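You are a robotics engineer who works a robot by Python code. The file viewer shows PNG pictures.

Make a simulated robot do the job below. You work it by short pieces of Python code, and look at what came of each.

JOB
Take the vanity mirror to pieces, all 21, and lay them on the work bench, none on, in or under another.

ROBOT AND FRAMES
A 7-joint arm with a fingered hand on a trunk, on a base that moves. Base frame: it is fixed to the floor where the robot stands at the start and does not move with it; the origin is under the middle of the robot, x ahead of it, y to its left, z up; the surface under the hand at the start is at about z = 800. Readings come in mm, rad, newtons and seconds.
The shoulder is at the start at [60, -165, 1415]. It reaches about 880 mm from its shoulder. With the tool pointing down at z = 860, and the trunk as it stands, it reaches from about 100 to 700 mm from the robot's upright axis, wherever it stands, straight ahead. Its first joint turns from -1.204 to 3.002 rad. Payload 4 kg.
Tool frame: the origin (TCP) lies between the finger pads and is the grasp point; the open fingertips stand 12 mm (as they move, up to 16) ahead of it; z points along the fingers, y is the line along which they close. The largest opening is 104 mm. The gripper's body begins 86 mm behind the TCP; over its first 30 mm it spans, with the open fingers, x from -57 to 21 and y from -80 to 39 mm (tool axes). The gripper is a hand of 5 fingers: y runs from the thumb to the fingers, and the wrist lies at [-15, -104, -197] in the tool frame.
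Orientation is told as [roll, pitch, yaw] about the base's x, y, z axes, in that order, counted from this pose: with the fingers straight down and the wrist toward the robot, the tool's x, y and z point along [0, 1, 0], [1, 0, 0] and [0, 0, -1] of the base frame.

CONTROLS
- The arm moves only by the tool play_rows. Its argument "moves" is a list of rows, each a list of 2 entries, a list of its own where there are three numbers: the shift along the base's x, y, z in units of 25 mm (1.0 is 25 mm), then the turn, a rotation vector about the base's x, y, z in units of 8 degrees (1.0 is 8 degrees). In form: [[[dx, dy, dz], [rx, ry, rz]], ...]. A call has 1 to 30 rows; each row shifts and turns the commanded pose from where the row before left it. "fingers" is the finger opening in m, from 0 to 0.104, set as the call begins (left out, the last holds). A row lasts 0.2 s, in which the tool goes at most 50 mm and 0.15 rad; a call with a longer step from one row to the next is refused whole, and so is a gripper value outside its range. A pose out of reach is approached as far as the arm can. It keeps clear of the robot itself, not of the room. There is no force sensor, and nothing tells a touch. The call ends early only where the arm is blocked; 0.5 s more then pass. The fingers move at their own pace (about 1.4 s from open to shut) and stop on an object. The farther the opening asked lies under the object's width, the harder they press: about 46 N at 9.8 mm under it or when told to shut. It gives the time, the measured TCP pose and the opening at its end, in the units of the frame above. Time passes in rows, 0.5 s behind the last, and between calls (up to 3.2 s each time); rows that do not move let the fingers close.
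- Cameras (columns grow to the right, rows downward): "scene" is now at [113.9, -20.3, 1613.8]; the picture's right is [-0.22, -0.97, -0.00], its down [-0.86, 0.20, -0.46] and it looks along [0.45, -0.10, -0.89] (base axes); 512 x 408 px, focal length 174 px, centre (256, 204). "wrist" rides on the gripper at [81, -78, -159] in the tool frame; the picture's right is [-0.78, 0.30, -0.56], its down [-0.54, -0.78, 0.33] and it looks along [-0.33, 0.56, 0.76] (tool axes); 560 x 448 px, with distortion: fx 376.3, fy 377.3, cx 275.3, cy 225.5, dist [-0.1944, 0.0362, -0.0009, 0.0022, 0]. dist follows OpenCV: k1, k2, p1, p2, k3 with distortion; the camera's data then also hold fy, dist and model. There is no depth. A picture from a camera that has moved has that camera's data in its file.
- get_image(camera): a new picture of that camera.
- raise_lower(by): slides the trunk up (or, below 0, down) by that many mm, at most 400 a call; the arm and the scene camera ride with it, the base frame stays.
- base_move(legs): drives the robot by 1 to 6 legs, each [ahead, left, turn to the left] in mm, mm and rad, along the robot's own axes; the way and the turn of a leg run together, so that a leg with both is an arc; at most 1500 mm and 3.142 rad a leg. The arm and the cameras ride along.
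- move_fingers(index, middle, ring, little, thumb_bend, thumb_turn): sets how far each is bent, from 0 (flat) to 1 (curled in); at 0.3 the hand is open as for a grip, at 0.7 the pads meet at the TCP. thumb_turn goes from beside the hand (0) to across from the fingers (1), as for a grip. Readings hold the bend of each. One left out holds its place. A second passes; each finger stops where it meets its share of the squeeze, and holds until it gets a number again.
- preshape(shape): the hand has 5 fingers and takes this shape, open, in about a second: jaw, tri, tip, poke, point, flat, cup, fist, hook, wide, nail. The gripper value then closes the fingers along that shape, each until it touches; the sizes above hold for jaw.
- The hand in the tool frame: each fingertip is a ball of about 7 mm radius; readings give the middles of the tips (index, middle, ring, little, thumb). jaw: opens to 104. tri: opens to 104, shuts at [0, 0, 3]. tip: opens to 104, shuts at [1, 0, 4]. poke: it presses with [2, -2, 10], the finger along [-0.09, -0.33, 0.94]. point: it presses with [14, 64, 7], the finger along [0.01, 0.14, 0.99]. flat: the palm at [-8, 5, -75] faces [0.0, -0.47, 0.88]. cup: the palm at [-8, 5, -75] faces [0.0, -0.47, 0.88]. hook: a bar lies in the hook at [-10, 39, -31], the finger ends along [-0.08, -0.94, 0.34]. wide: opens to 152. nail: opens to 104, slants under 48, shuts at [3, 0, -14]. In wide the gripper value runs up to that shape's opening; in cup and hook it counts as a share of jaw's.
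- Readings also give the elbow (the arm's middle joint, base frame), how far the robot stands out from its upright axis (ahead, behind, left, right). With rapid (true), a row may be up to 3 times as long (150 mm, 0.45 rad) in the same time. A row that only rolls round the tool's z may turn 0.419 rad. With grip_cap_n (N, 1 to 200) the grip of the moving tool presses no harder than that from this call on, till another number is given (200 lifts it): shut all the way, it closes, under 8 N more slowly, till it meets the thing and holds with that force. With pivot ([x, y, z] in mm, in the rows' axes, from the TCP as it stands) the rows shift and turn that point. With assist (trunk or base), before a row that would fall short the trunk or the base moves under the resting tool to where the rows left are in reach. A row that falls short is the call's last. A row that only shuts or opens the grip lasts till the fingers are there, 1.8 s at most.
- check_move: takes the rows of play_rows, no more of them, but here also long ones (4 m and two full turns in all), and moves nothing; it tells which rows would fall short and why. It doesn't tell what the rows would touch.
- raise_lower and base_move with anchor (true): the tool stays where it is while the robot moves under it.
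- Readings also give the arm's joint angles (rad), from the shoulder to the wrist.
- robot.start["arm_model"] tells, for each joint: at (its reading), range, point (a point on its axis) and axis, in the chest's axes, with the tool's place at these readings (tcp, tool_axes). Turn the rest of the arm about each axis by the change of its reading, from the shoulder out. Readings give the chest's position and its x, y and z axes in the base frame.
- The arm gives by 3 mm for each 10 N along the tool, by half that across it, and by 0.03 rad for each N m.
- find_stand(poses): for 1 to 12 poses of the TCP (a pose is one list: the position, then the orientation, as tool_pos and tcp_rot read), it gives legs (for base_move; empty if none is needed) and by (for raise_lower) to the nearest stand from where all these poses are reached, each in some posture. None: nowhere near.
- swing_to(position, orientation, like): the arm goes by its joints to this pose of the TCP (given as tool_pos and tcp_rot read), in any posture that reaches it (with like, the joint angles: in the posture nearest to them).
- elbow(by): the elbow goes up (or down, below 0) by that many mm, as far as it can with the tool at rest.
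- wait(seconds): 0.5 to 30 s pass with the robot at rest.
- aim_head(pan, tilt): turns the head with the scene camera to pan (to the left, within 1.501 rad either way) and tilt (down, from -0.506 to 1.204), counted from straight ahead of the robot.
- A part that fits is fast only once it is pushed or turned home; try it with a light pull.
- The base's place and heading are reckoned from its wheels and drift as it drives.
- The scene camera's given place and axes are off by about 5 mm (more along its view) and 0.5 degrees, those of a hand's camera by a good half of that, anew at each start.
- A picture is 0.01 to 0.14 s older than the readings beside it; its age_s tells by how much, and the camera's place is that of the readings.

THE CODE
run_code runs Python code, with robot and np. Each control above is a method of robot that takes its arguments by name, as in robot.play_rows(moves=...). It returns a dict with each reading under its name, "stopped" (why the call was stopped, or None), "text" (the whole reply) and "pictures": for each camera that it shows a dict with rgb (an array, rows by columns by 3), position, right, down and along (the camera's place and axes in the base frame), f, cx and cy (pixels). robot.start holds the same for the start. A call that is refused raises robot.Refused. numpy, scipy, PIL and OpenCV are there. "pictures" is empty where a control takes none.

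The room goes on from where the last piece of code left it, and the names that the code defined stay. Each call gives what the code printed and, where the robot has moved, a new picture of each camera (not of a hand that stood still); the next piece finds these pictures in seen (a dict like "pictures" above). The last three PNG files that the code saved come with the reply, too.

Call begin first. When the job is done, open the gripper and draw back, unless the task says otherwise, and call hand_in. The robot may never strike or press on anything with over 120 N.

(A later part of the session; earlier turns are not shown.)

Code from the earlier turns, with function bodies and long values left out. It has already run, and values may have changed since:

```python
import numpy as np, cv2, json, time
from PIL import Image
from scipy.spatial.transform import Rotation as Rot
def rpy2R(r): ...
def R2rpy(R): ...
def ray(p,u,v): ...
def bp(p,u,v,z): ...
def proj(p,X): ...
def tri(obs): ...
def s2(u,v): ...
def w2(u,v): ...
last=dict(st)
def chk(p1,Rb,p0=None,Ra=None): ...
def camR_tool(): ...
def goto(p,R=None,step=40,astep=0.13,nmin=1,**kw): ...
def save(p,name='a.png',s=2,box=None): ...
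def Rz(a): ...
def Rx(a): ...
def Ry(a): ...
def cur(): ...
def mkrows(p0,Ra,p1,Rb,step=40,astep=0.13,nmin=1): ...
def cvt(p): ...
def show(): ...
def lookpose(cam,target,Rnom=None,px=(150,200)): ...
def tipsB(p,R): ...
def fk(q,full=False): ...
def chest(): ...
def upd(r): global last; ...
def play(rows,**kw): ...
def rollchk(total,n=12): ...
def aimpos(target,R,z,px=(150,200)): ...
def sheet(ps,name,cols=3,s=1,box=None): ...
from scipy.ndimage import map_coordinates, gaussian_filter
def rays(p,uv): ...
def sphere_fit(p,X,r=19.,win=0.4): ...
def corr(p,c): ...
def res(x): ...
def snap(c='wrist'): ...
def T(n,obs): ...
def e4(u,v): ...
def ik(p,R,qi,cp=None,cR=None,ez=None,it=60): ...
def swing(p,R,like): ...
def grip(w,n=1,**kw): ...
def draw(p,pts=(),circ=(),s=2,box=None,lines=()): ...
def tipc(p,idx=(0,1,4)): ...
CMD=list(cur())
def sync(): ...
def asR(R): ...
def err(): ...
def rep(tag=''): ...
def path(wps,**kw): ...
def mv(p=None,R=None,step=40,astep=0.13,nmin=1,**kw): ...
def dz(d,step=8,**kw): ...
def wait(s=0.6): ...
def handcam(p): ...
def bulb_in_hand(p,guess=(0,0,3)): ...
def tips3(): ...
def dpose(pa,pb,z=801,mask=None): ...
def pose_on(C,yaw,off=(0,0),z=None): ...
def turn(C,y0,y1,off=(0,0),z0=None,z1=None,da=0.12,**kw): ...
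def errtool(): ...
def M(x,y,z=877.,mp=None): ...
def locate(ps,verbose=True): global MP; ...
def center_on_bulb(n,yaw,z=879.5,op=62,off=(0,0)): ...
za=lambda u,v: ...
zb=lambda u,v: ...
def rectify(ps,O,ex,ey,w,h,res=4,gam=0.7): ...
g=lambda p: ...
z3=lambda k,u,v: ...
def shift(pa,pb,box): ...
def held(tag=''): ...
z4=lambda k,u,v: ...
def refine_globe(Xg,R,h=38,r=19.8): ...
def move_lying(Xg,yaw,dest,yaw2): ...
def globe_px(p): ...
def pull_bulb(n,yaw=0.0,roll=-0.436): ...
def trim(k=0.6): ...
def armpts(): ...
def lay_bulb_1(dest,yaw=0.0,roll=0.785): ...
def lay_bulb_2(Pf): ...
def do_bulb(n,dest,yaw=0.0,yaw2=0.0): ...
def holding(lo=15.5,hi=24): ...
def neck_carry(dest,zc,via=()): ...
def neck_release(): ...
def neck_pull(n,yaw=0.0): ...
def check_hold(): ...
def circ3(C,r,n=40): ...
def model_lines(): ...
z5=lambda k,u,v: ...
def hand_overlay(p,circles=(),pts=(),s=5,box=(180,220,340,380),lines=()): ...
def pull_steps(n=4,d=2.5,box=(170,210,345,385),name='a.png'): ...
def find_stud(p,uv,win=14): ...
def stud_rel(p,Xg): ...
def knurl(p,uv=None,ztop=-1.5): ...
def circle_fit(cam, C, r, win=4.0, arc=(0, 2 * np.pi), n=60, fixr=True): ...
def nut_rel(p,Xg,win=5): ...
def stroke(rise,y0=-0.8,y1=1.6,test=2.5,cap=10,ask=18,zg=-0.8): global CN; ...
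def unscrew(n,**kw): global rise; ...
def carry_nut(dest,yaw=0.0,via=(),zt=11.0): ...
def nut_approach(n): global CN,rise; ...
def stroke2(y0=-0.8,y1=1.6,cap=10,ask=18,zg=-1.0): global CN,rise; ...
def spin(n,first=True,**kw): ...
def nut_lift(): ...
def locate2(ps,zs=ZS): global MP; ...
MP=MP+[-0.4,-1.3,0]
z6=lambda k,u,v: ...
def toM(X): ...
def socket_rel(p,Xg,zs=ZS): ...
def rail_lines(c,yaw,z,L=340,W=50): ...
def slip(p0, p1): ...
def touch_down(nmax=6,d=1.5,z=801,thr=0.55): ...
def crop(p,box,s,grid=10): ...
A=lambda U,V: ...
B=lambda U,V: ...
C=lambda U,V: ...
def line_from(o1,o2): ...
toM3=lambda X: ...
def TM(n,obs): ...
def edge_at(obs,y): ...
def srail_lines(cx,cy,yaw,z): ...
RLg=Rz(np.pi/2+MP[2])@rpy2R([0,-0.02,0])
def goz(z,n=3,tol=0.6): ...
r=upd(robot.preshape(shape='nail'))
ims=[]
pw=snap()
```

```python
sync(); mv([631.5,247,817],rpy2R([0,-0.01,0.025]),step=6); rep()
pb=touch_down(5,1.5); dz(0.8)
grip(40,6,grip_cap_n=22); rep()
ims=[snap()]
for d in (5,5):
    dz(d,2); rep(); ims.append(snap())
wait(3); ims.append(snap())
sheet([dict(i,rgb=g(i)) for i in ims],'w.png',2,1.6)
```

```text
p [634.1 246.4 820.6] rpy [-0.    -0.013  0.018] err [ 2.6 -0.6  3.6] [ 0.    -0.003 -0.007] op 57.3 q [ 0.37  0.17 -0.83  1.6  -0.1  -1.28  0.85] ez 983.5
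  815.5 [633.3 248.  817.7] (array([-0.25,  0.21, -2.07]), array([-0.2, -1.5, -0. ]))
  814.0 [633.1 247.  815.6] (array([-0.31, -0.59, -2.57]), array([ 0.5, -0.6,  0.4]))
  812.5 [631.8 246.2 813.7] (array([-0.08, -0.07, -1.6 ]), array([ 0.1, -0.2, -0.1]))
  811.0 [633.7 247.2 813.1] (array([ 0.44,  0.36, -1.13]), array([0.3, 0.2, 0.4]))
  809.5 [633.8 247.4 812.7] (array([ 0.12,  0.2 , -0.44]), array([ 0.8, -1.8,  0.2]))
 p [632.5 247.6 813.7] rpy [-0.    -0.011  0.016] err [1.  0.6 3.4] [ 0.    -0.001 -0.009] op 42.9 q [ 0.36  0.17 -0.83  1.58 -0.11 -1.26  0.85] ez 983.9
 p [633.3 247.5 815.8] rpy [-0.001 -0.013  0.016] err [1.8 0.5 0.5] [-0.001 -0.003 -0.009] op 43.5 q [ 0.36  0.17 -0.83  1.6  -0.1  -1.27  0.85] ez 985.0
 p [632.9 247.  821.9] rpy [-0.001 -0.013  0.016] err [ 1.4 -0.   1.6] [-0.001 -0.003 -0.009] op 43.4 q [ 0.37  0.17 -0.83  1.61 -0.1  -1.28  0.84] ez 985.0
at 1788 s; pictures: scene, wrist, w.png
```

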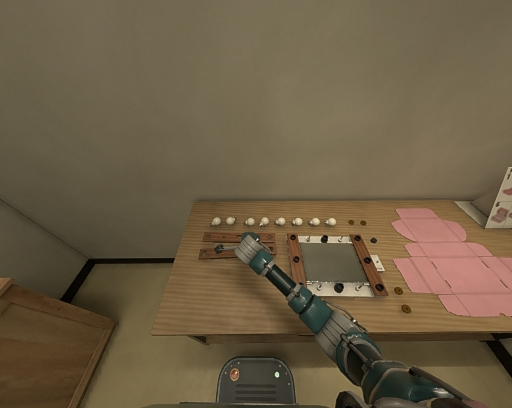

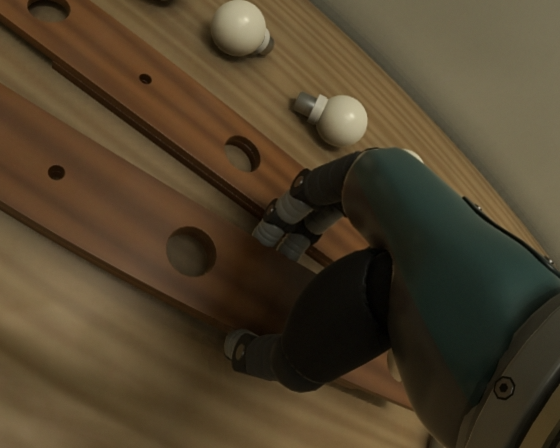

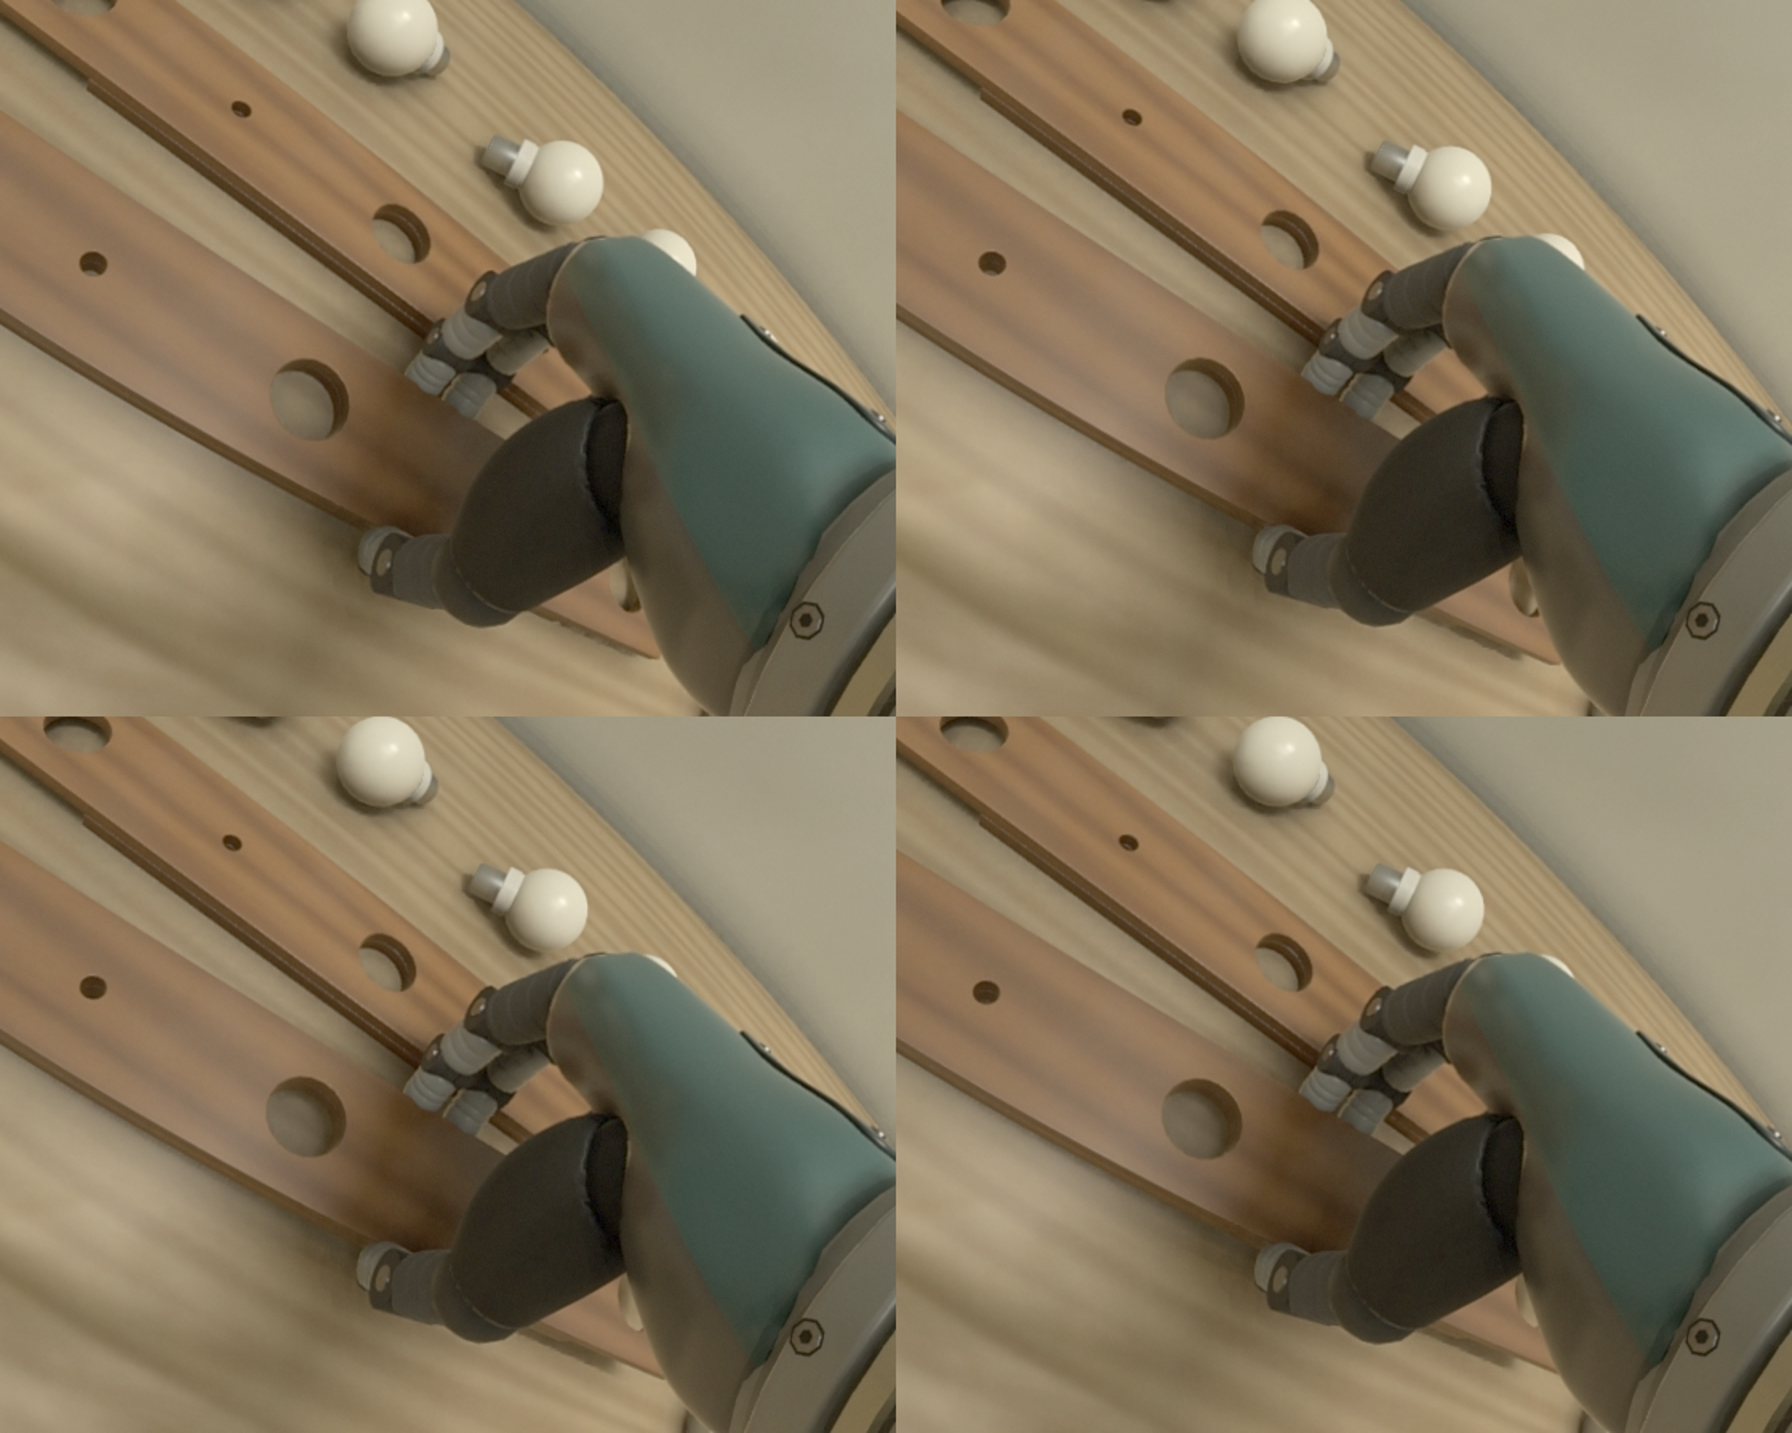

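```python
def hole_px(p,box):
    x0,y0,x1,y1=box; a=p['rgb'][y0:y1,x0:x1].astype(float).sum(2); a=gaussian_filter(a,1.5)
    w=np.clip(np.median(a)*0.72-a,0,None); vv,uu=np.mgrid[y0:y1,x0:x1]; return np.array([(w*uu).sum(),(w*vv).sum()])/w.sum()
box=(40,150,80,195)
print([hole_px(i,box).round(1) for i in ims])
mv(CMD[0]+[0,0,6],Rx(0.05)@CMD[1],step=3)
for i in range(6):
    r=robot.get_image(camera='wrist'); print(r.get('time_s'),hole_px(r['pictures']['wrist'],box).round(1))
    if i>=2: wait(0.5)
pw=snap(); h=bp(pw,*hole_px(pw,box),825); print(h, proj(pw,h)-proj(pw,h+[0,0,-1]))
mv(CMD[0]+[0,0,-14],Rx(-0.05)@CMD[1],step=3); rep()
pb=touch_down(4,1.5); dz(0.8); grip(57,4); dz(25,6); rep()
```

```text
[array([ 57.9, 163.9]), array([ 59.8, 163.9]), array([ 57.7, 169. ]), array([ 55.9, 171.9])]
None [ 57.7 172.6]
None [ 57.6 172.6]
None [ 57.6 172.6]
None [ 57.1 173.9]
None [ 56.1 177. ]
None [ 56.1 177. ]
[627.36  360.915 825.   ] [[ 0.105 -1.01 ]]
 p [633.  247.2 813.7] rpy [ 0.    -0.009  0.018] err [1.5 0.2 1.4] [-0.     0.001 -0.007] op 43.4 q [ 0.36  0.16 -0.83  1.59 -0.1  -1.26  0.84] ez 982.1
  810.8 [632.2 247.  811.3] (array([ 0.18,  0.08, -1.28]), array([-0.4,  0.2,  0.6]))
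  809.3 [632.3 247.2 811.1] (array([ 0.02,  0.11, -0.35]), array([ 0.3, -0.5,  0. ]))
 p [632.5 246.7 836.9] rpy [ 0.    -0.011  0.018] err [ 1.  -0.3  1.8] [ 0.    -0.001 -0.007] op 56.6 q [ 0.38  0.17 -0.83  1.64 -0.08 -1.32  0.84] ez 988.4
at 1798 s; pictures: scene, wrist
```

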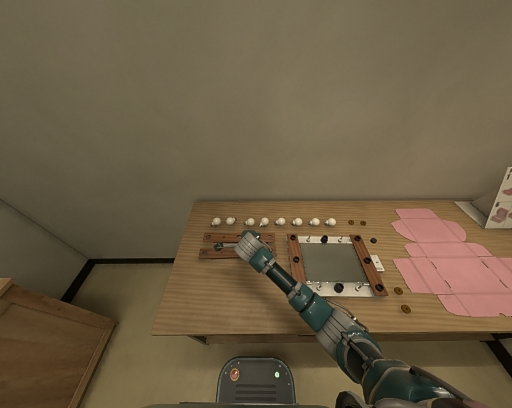

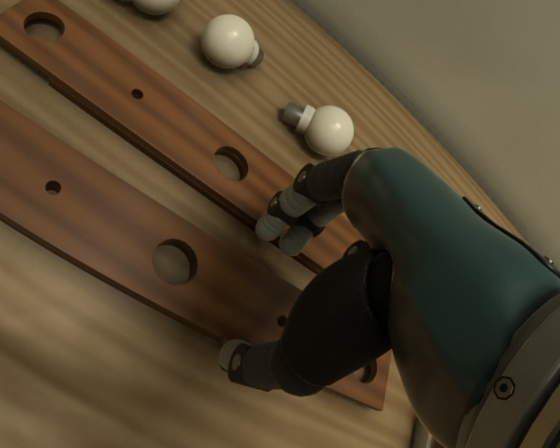

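```python
dz(50,20,fingers=0.062)
c=np.array([479.0,47.0])
mv([c[0]+3,c[1],880],RLg,step=30); rep()
def fix(p,R,n=2,k=0.8):
    # go to the pose as measured
    for i in range(n):
        pc,Rc=cur(); e=np.array(p,float)-pc; w=Rot.from_matrix(R@Rc.T).as_rotvec()
        if np.abs(e).max()<0.8 and np.abs(w).max()<0.004: break
        mv(CMD[0]+k*e,Rot.from_rotvec(k*w).as_matrix()@CMD[1])
def rebase():
    # make the tracked command equal to the measured pose, without moving
    CMD[:]=[cur()[0].copy(),cur()[1].copy()]
mv([c[0]+3,c[1],858],RLg,step=8); fix([c[0]+3,c[1],858],RLg); sync(); rep()
pw=snap(); X,cc,s_=socket_rel(pw,c); print(X,cc,s_); S=X[:2]
mv([S[0]+2.5,S[1],839.5],RLg,step=5); rep()
pw=snap(); X,cc,s_=socket_rel(pw,S); print(X,cc,s_)
print(np.round(np.array(last['fingertips'])@cur()[1].T+cur()[0],1)[[0,1,4]].ravel())
Image.fromarray(crop(pw,(150,170,380,400),5)).save('w.png')
```

```text
p [483.2  48.3 881. ] rpy [-0.003 -0.028  1.545] err [1.2 1.3 1. ] [ 0.008 -0.003 -0.004] op 60.4 q [ 0.37  1.08 -0.82  1.95  1.58 -1.   -1.06] ez 1138.1
 p [482.6  47.6 857.2] rpy [-0.001 -0.019  1.546] err [0. 0. 0.] [0. 0. 0.] op 60.4 q [ 0.35  1.05 -0.84  1.9   1.55 -0.98 -1.09] ez 1132.0
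[476.701  45.057 849.46 ] [ 5.81  -2.786  7.683] 0.34227327019041537
 p [477.7  46.1 839.1] rpy [-0.001 -0.021  1.554] err [-1.5  1.1 -0.4] [ 0.001 -0.001  0.005] op 60.4 q [ 0.33  1.04 -0.85  1.87  1.55 -0.96 -1.14] ez 1124.7
[476.951  45.051 849.5  ] [ 2.249  0.146 -9.999] 0.29255537476894916
[468.6  84.5 835.9 486.7  84.2 836.1 476.5   7.3 835.8]
at 1805 s; pictures: scene, wrist, w.png
```

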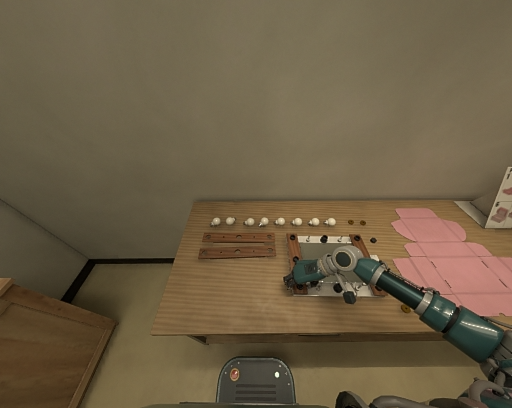

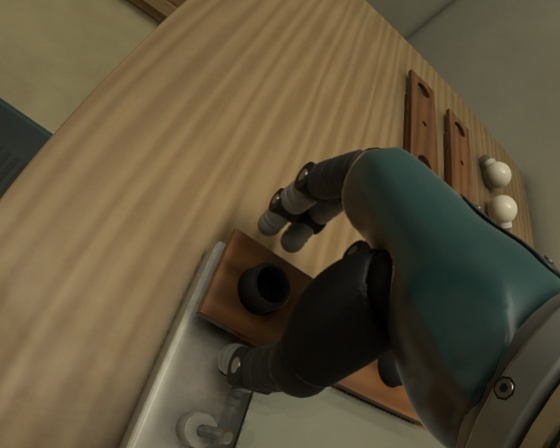

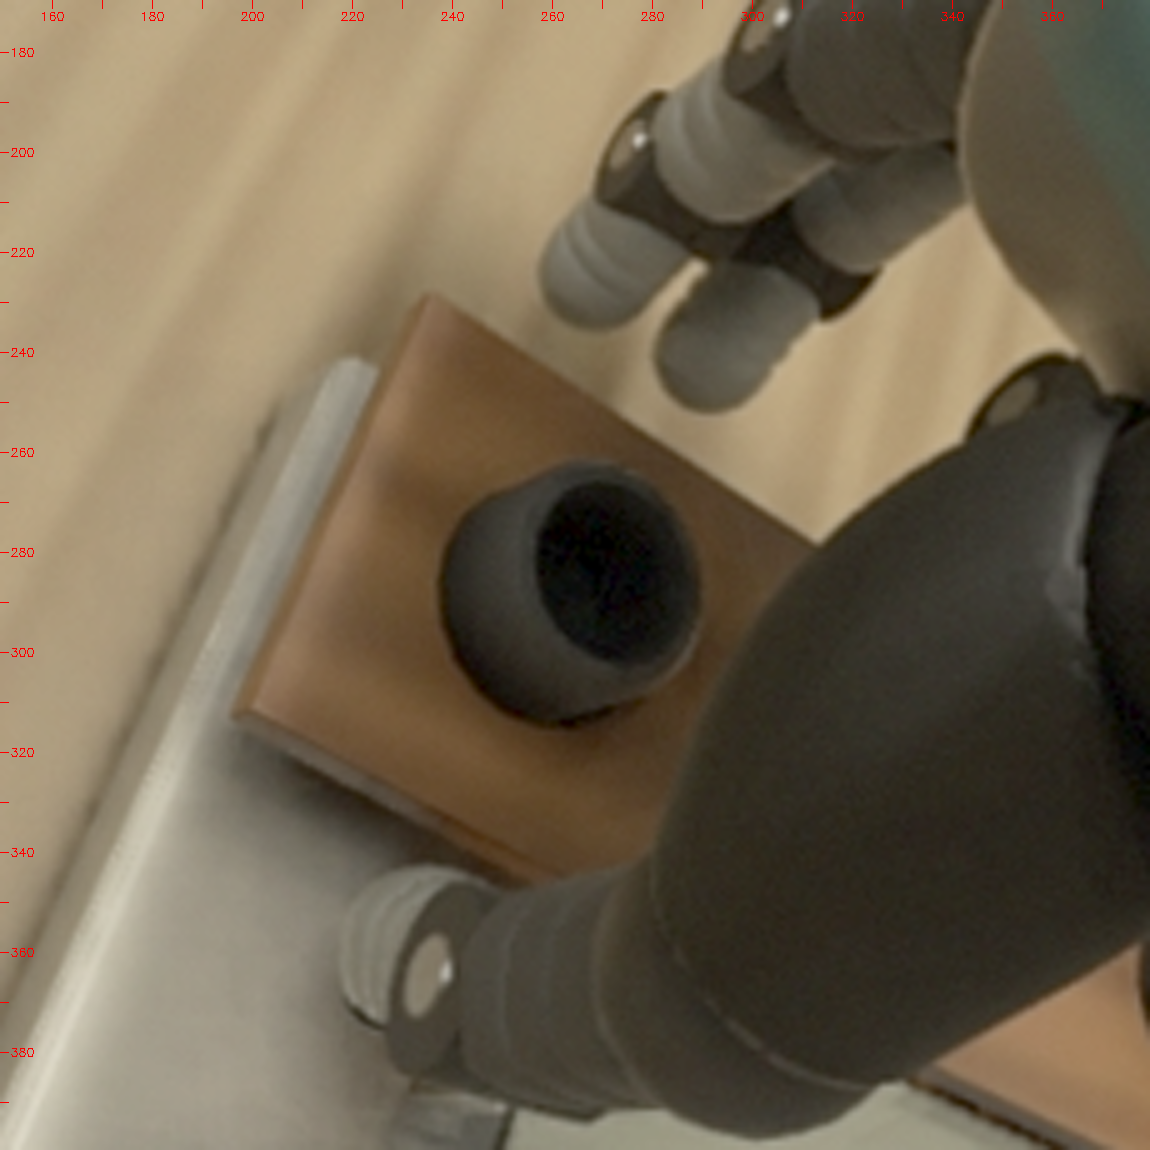

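```python
mv(CMD[0]+[0,-0.3,-1.0],Ry(0.05)@CMD[1]); grip(38,7,grip_cap_n=30); rep()
ims=[snap()]; ss=[snap('scene')]
p0,R0_=CMD[0].copy(),CMD[1].copy()
path([(p0+[0.8,0,22],Ry(-0.06)@R0_,dict(step=11.5)),(p0+[0.8,0,23],Rz(0.07)@Ry(-0.08)@R0_)])
ims.append(snap()); ss.append(snap('scene')); rep()
wait(1); ims.append(snap()); ss.append(snap('scene'))
wait(2); ims.append(snap()); ss.append(snap('scene'))
sheet([dict(i,rgb=g(i)) for i in ims],'w.png',2,3,(150,190,440,448))
sheet([dict(i,rgb=g(i)) for i in ss],'s.png',4,7,(275,222,335,305))
```

```text
p [478.5  44.2 839.3] rpy [ 0.053 -0.012  1.554] err [-0.7 -0.5  0.8] [-0.007  0.003  0.006] op 42.0 q [ 0.35  1.02 -0.86  1.84  1.57 -1.01 -1.12] ez 1123.9
 p [479.1  44.4 862.6] rpy [-0.02  -0.015  1.617] err [-0.9 -0.3  1.1] [-0.006  0.01  -0.002] op 41.8 q [ 0.36  1.06 -0.83  1.92  1.57 -1.01 -1.16] ez 1134.0
at 1813 s; pictures: scene, wrist, w.png, s.png
```

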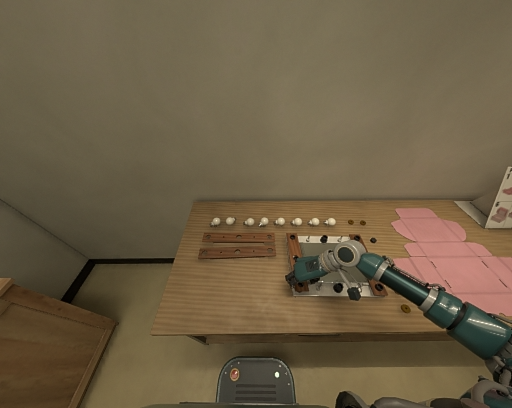

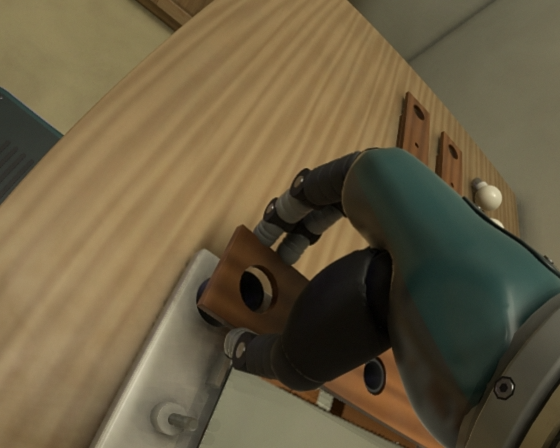

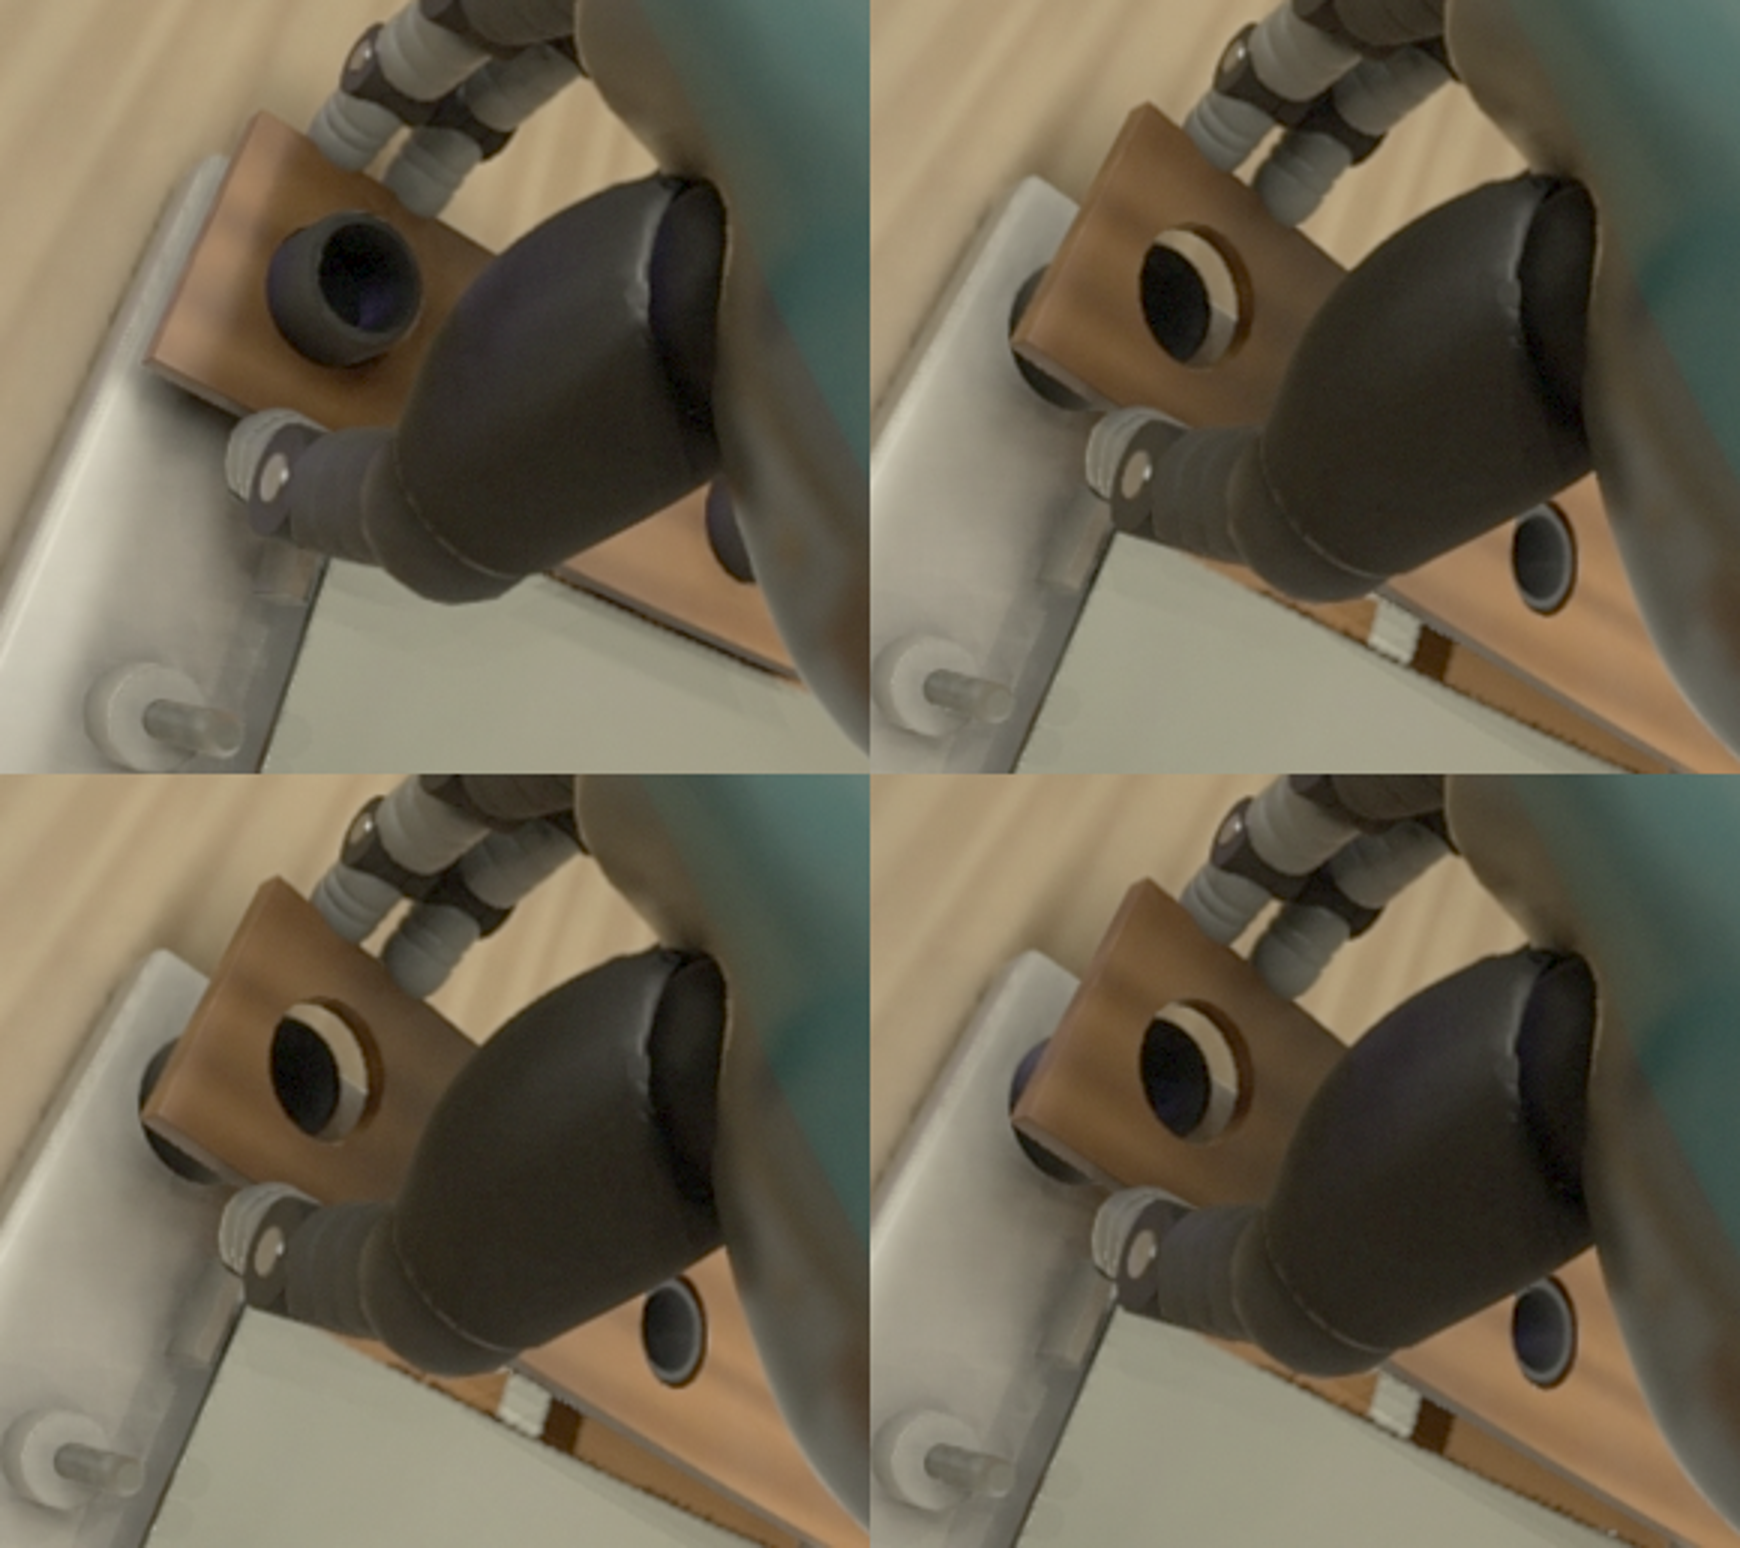

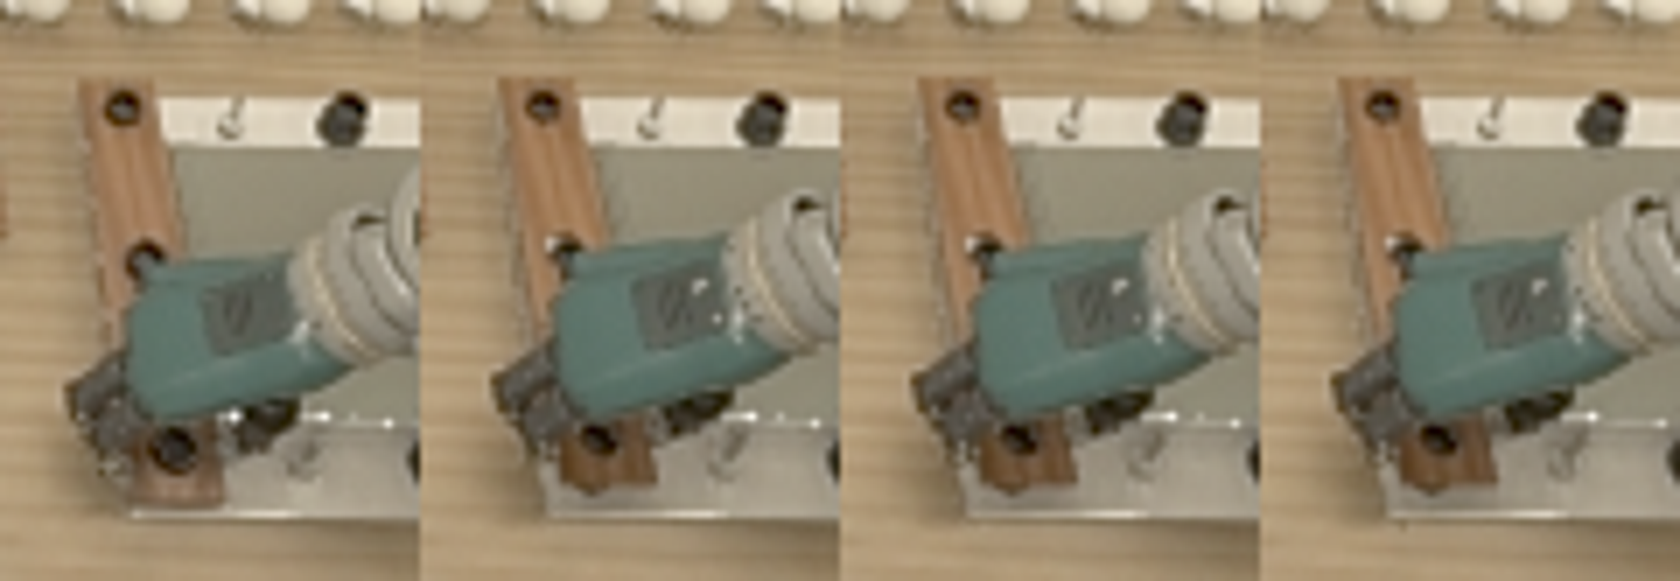

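```python
mv(p0+[1.3,0,23],Ry(0.07)@R0_,astep=0.04); rep(); ims=[snap()]; ss=[snap('scene')]
for h in (27,31,35):
    th=h/207; mv(p0+[207*(1-np.cos(th)),0,h],Ry(th-0.04)@R0_,step=2); rep(); ims.append(snap()); ss.append(snap('scene'))
sheet([dict(i,rgb=g(i)) for i in ims],'w.png',2,3,(150,190,440,448))
sheet([dict(i,rgb=g(i)) for i in ss],'s.png',4,7,(275,222,335,305))
```

```text
p [479.4  45.9 863.9] rpy [ 0.125 -0.013  1.545] err [-1.1  1.2  2.4] [-0.004  0.005 -0.002] op 42.1 q [ 0.41  1.02 -0.84  1.84  1.62 -1.11 -1.06] ez 1125.6
 p [479.9  45.1 866.5] rpy [ 0.145 -0.015  1.554] err [-1.   0.4  1. ] [-0.002  0.005  0.008] op 41.0 q [ 0.42  1.01 -0.84  1.83  1.63 -1.14 -1.06] ez 1126.1
 p [481.3  44.9 870. ] rpy [ 0.164 -0.021  1.547] err [-0.2  0.1  0.5] [0.005 0.004 0.001] op 42.3 q [ 0.44  1.   -0.84  1.82  1.65 -1.16 -1.04] ez 1125.2
 p [481.7  45.2 872.9] rpy [ 0.183 -0.013  1.55 ] err [-0.5  0.5 -0.6] [-0.003  0.004  0.004] op 42.1 q [ 0.45  1.   -0.84  1.81  1.66 -1.19 -1.03] ez 1126.4
at 1817 s; pictures: scene, wrist, w.png, s.png
```

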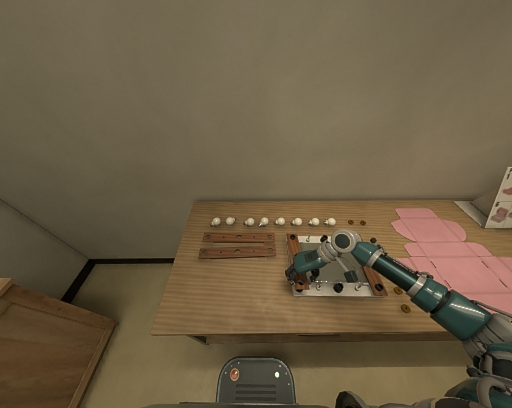

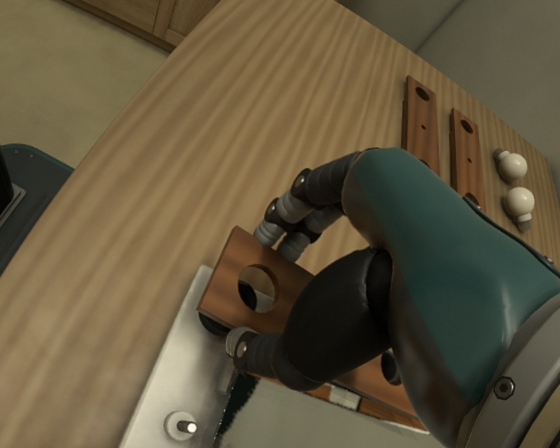

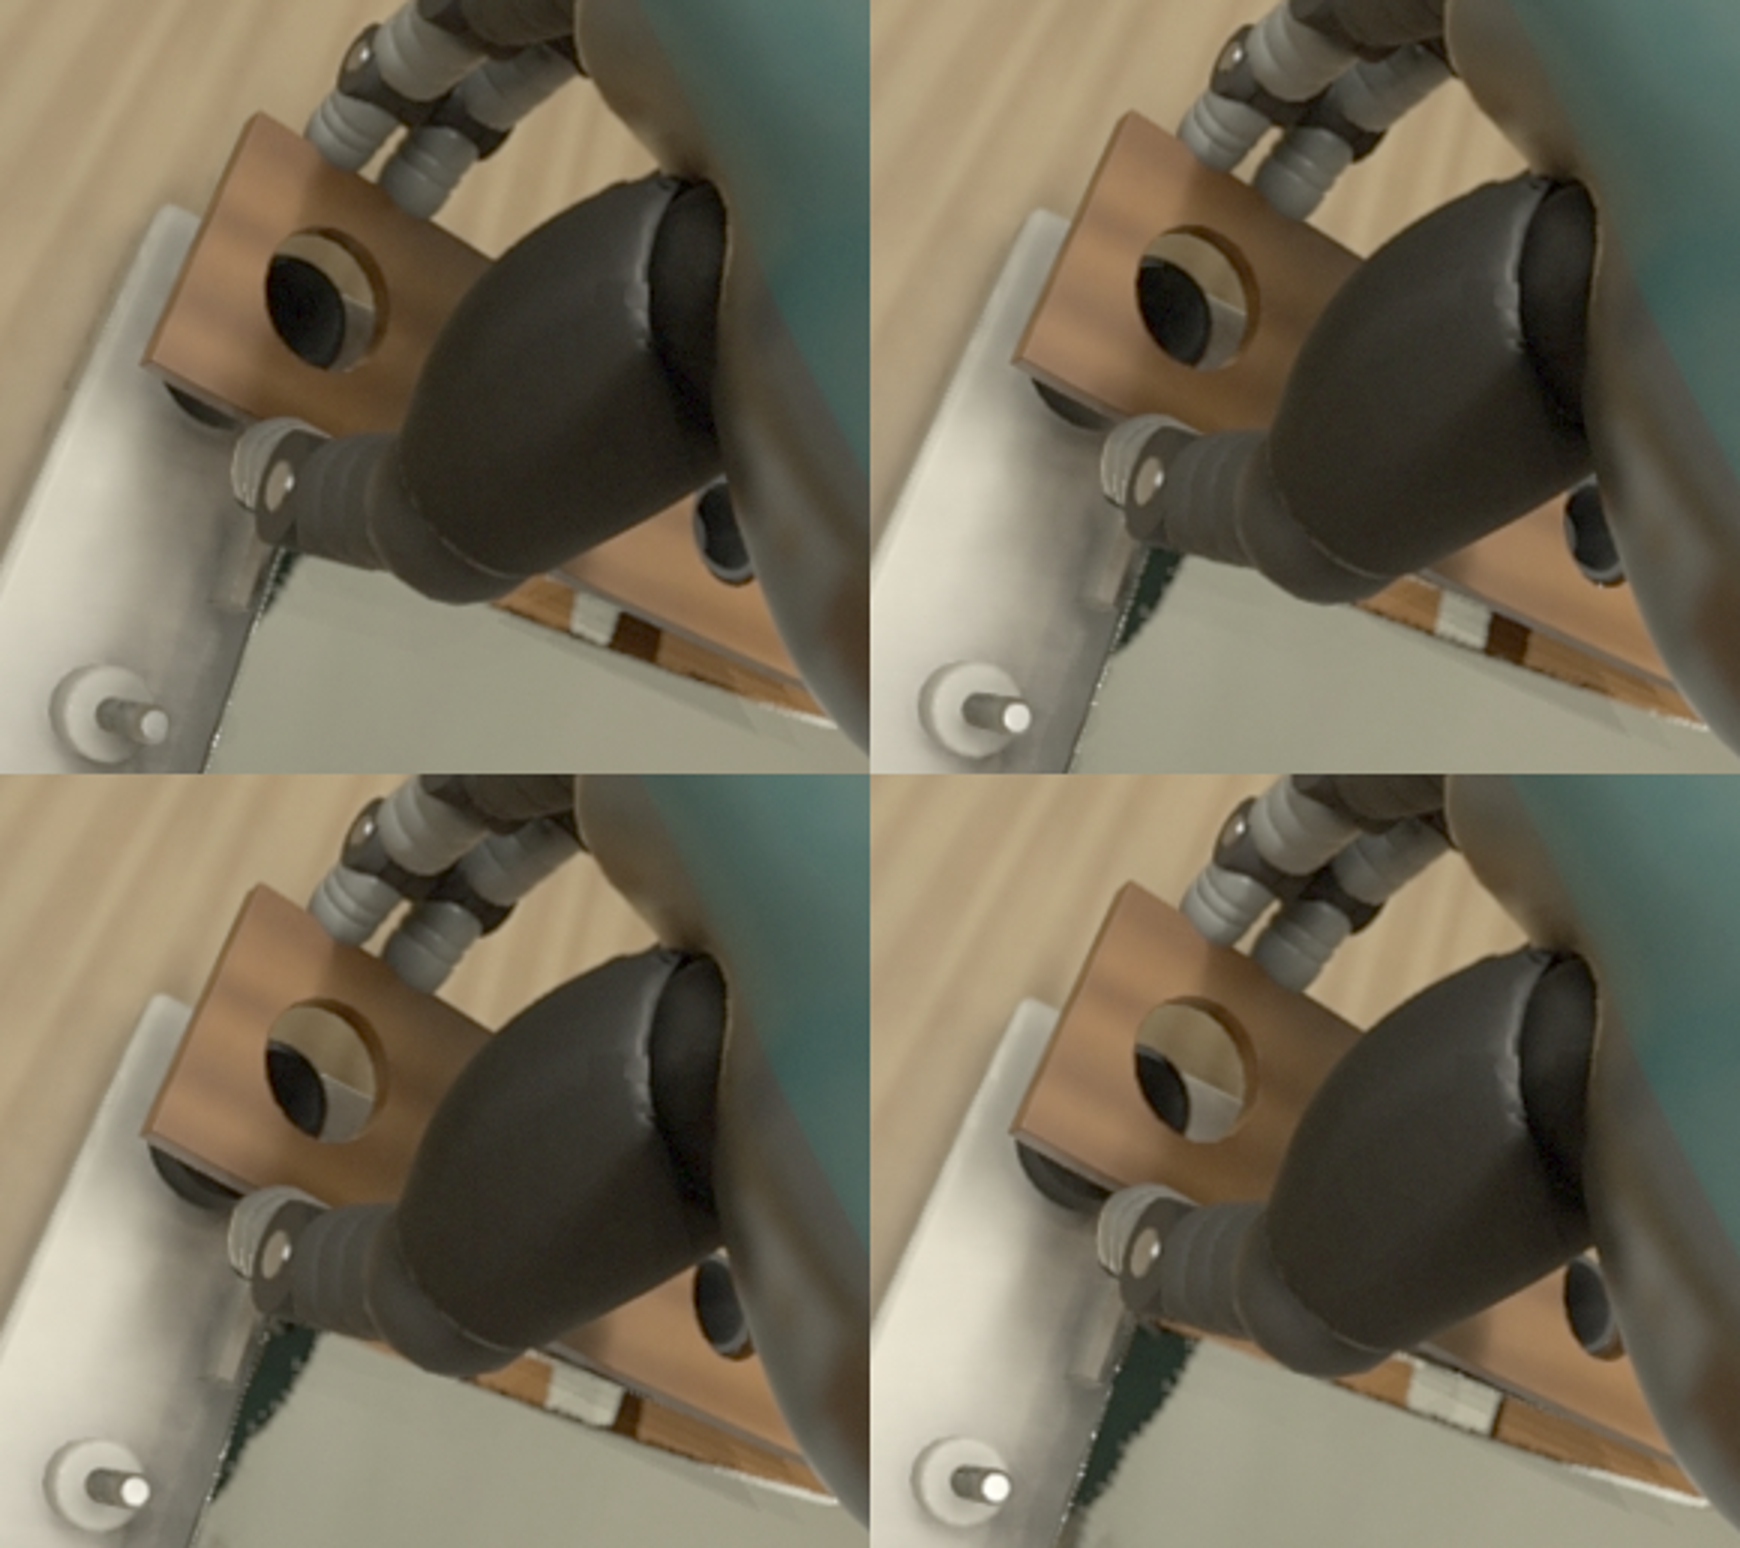

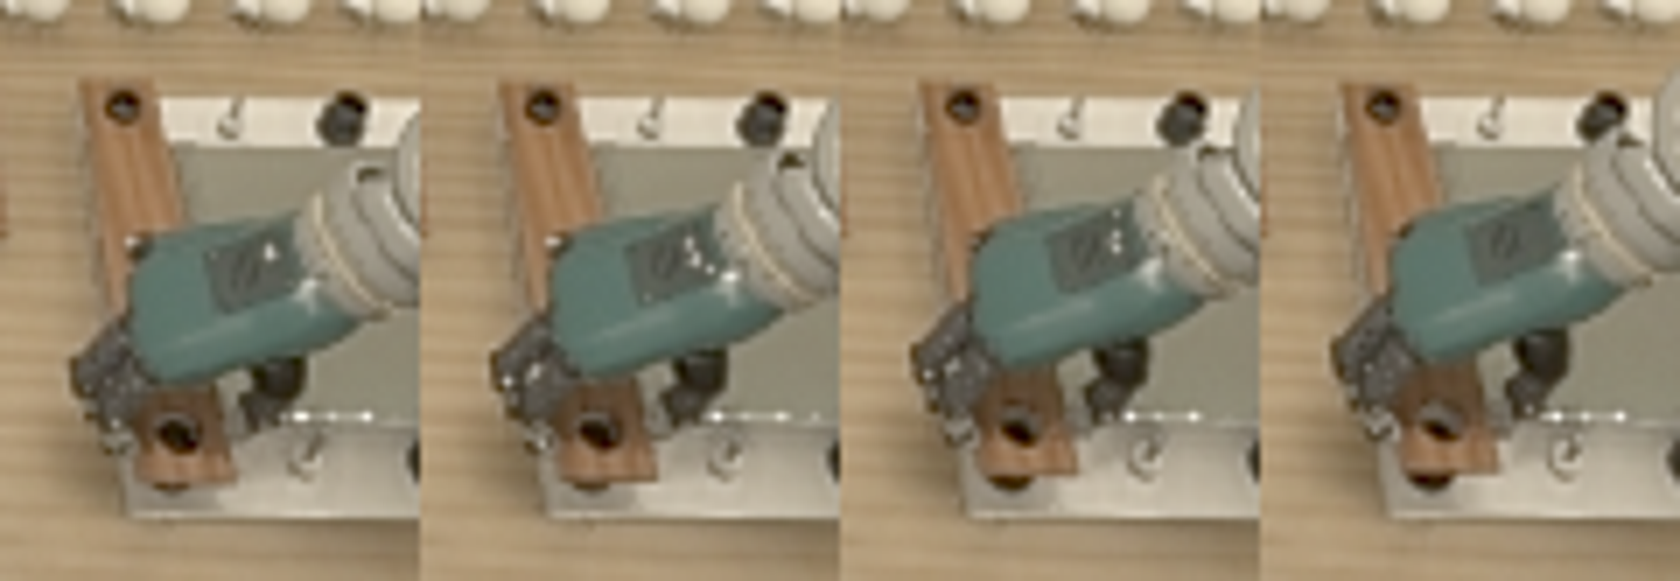

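```python
ims=[ims[-1]]; ss=[ss[-1]]
for h in (37.5,40,42):
    th=h/207; mv(p0+[207*(1-np.cos(th)),0,h],Ry(th-0.04)@R0_,step=2); rep(); ims.append(snap()); ss.append(snap('scene')); print(dpose(ims[-2],ims[-1]))
    if last['opening']<39: break
sheet([dict(i,rgb=g(i)) for i in ims],'w.png',2,3,(150,190,440,448))
sheet([dict(i,rgb=g(i)) for i in ss],'s.png',4,7,(275,222,335,305))
```

```text
p [482.2  43.8 877.1] rpy [ 0.193 -0.011  1.553] err [-0.4 -0.9  1.1] [-0.004  0.002  0.007] op 42.1 q [ 0.46  1.   -0.84  1.81  1.66 -1.2  -1.03] ez 1122.7
(array([ 0.28, -0.4 ,  2.88]), array([0.1, 9.3, 2.9]))
 p [483.7  44.8 878.5] rpy [ 0.203 -0.013  1.555] err [0.6 0.  0. ] [-0.002 -0.     0.01 ] op 42.1 q [ 0.47  0.99 -0.84  1.8   1.67 -1.22 -1.03] ez 1122.9
(array([0.51, 0.59, 2.74]), array([1.3, 8.9, 2.2]))
 p [482.2  44.7 882. ] rpy [ 0.213 -0.016  1.547] err [-1.2 -0.1  1.5] [0.001 0.    0.002] op 42.1 q [ 0.47  0.99 -0.84  1.8   1.68 -1.22 -1.02] ez 1124.5
(array([ 0.41, -0.07,  3.12]), array([ 2.1,  8.3, -5.4]))
at 1820 s; pictures: scene, wrist, w.png, s.png
```

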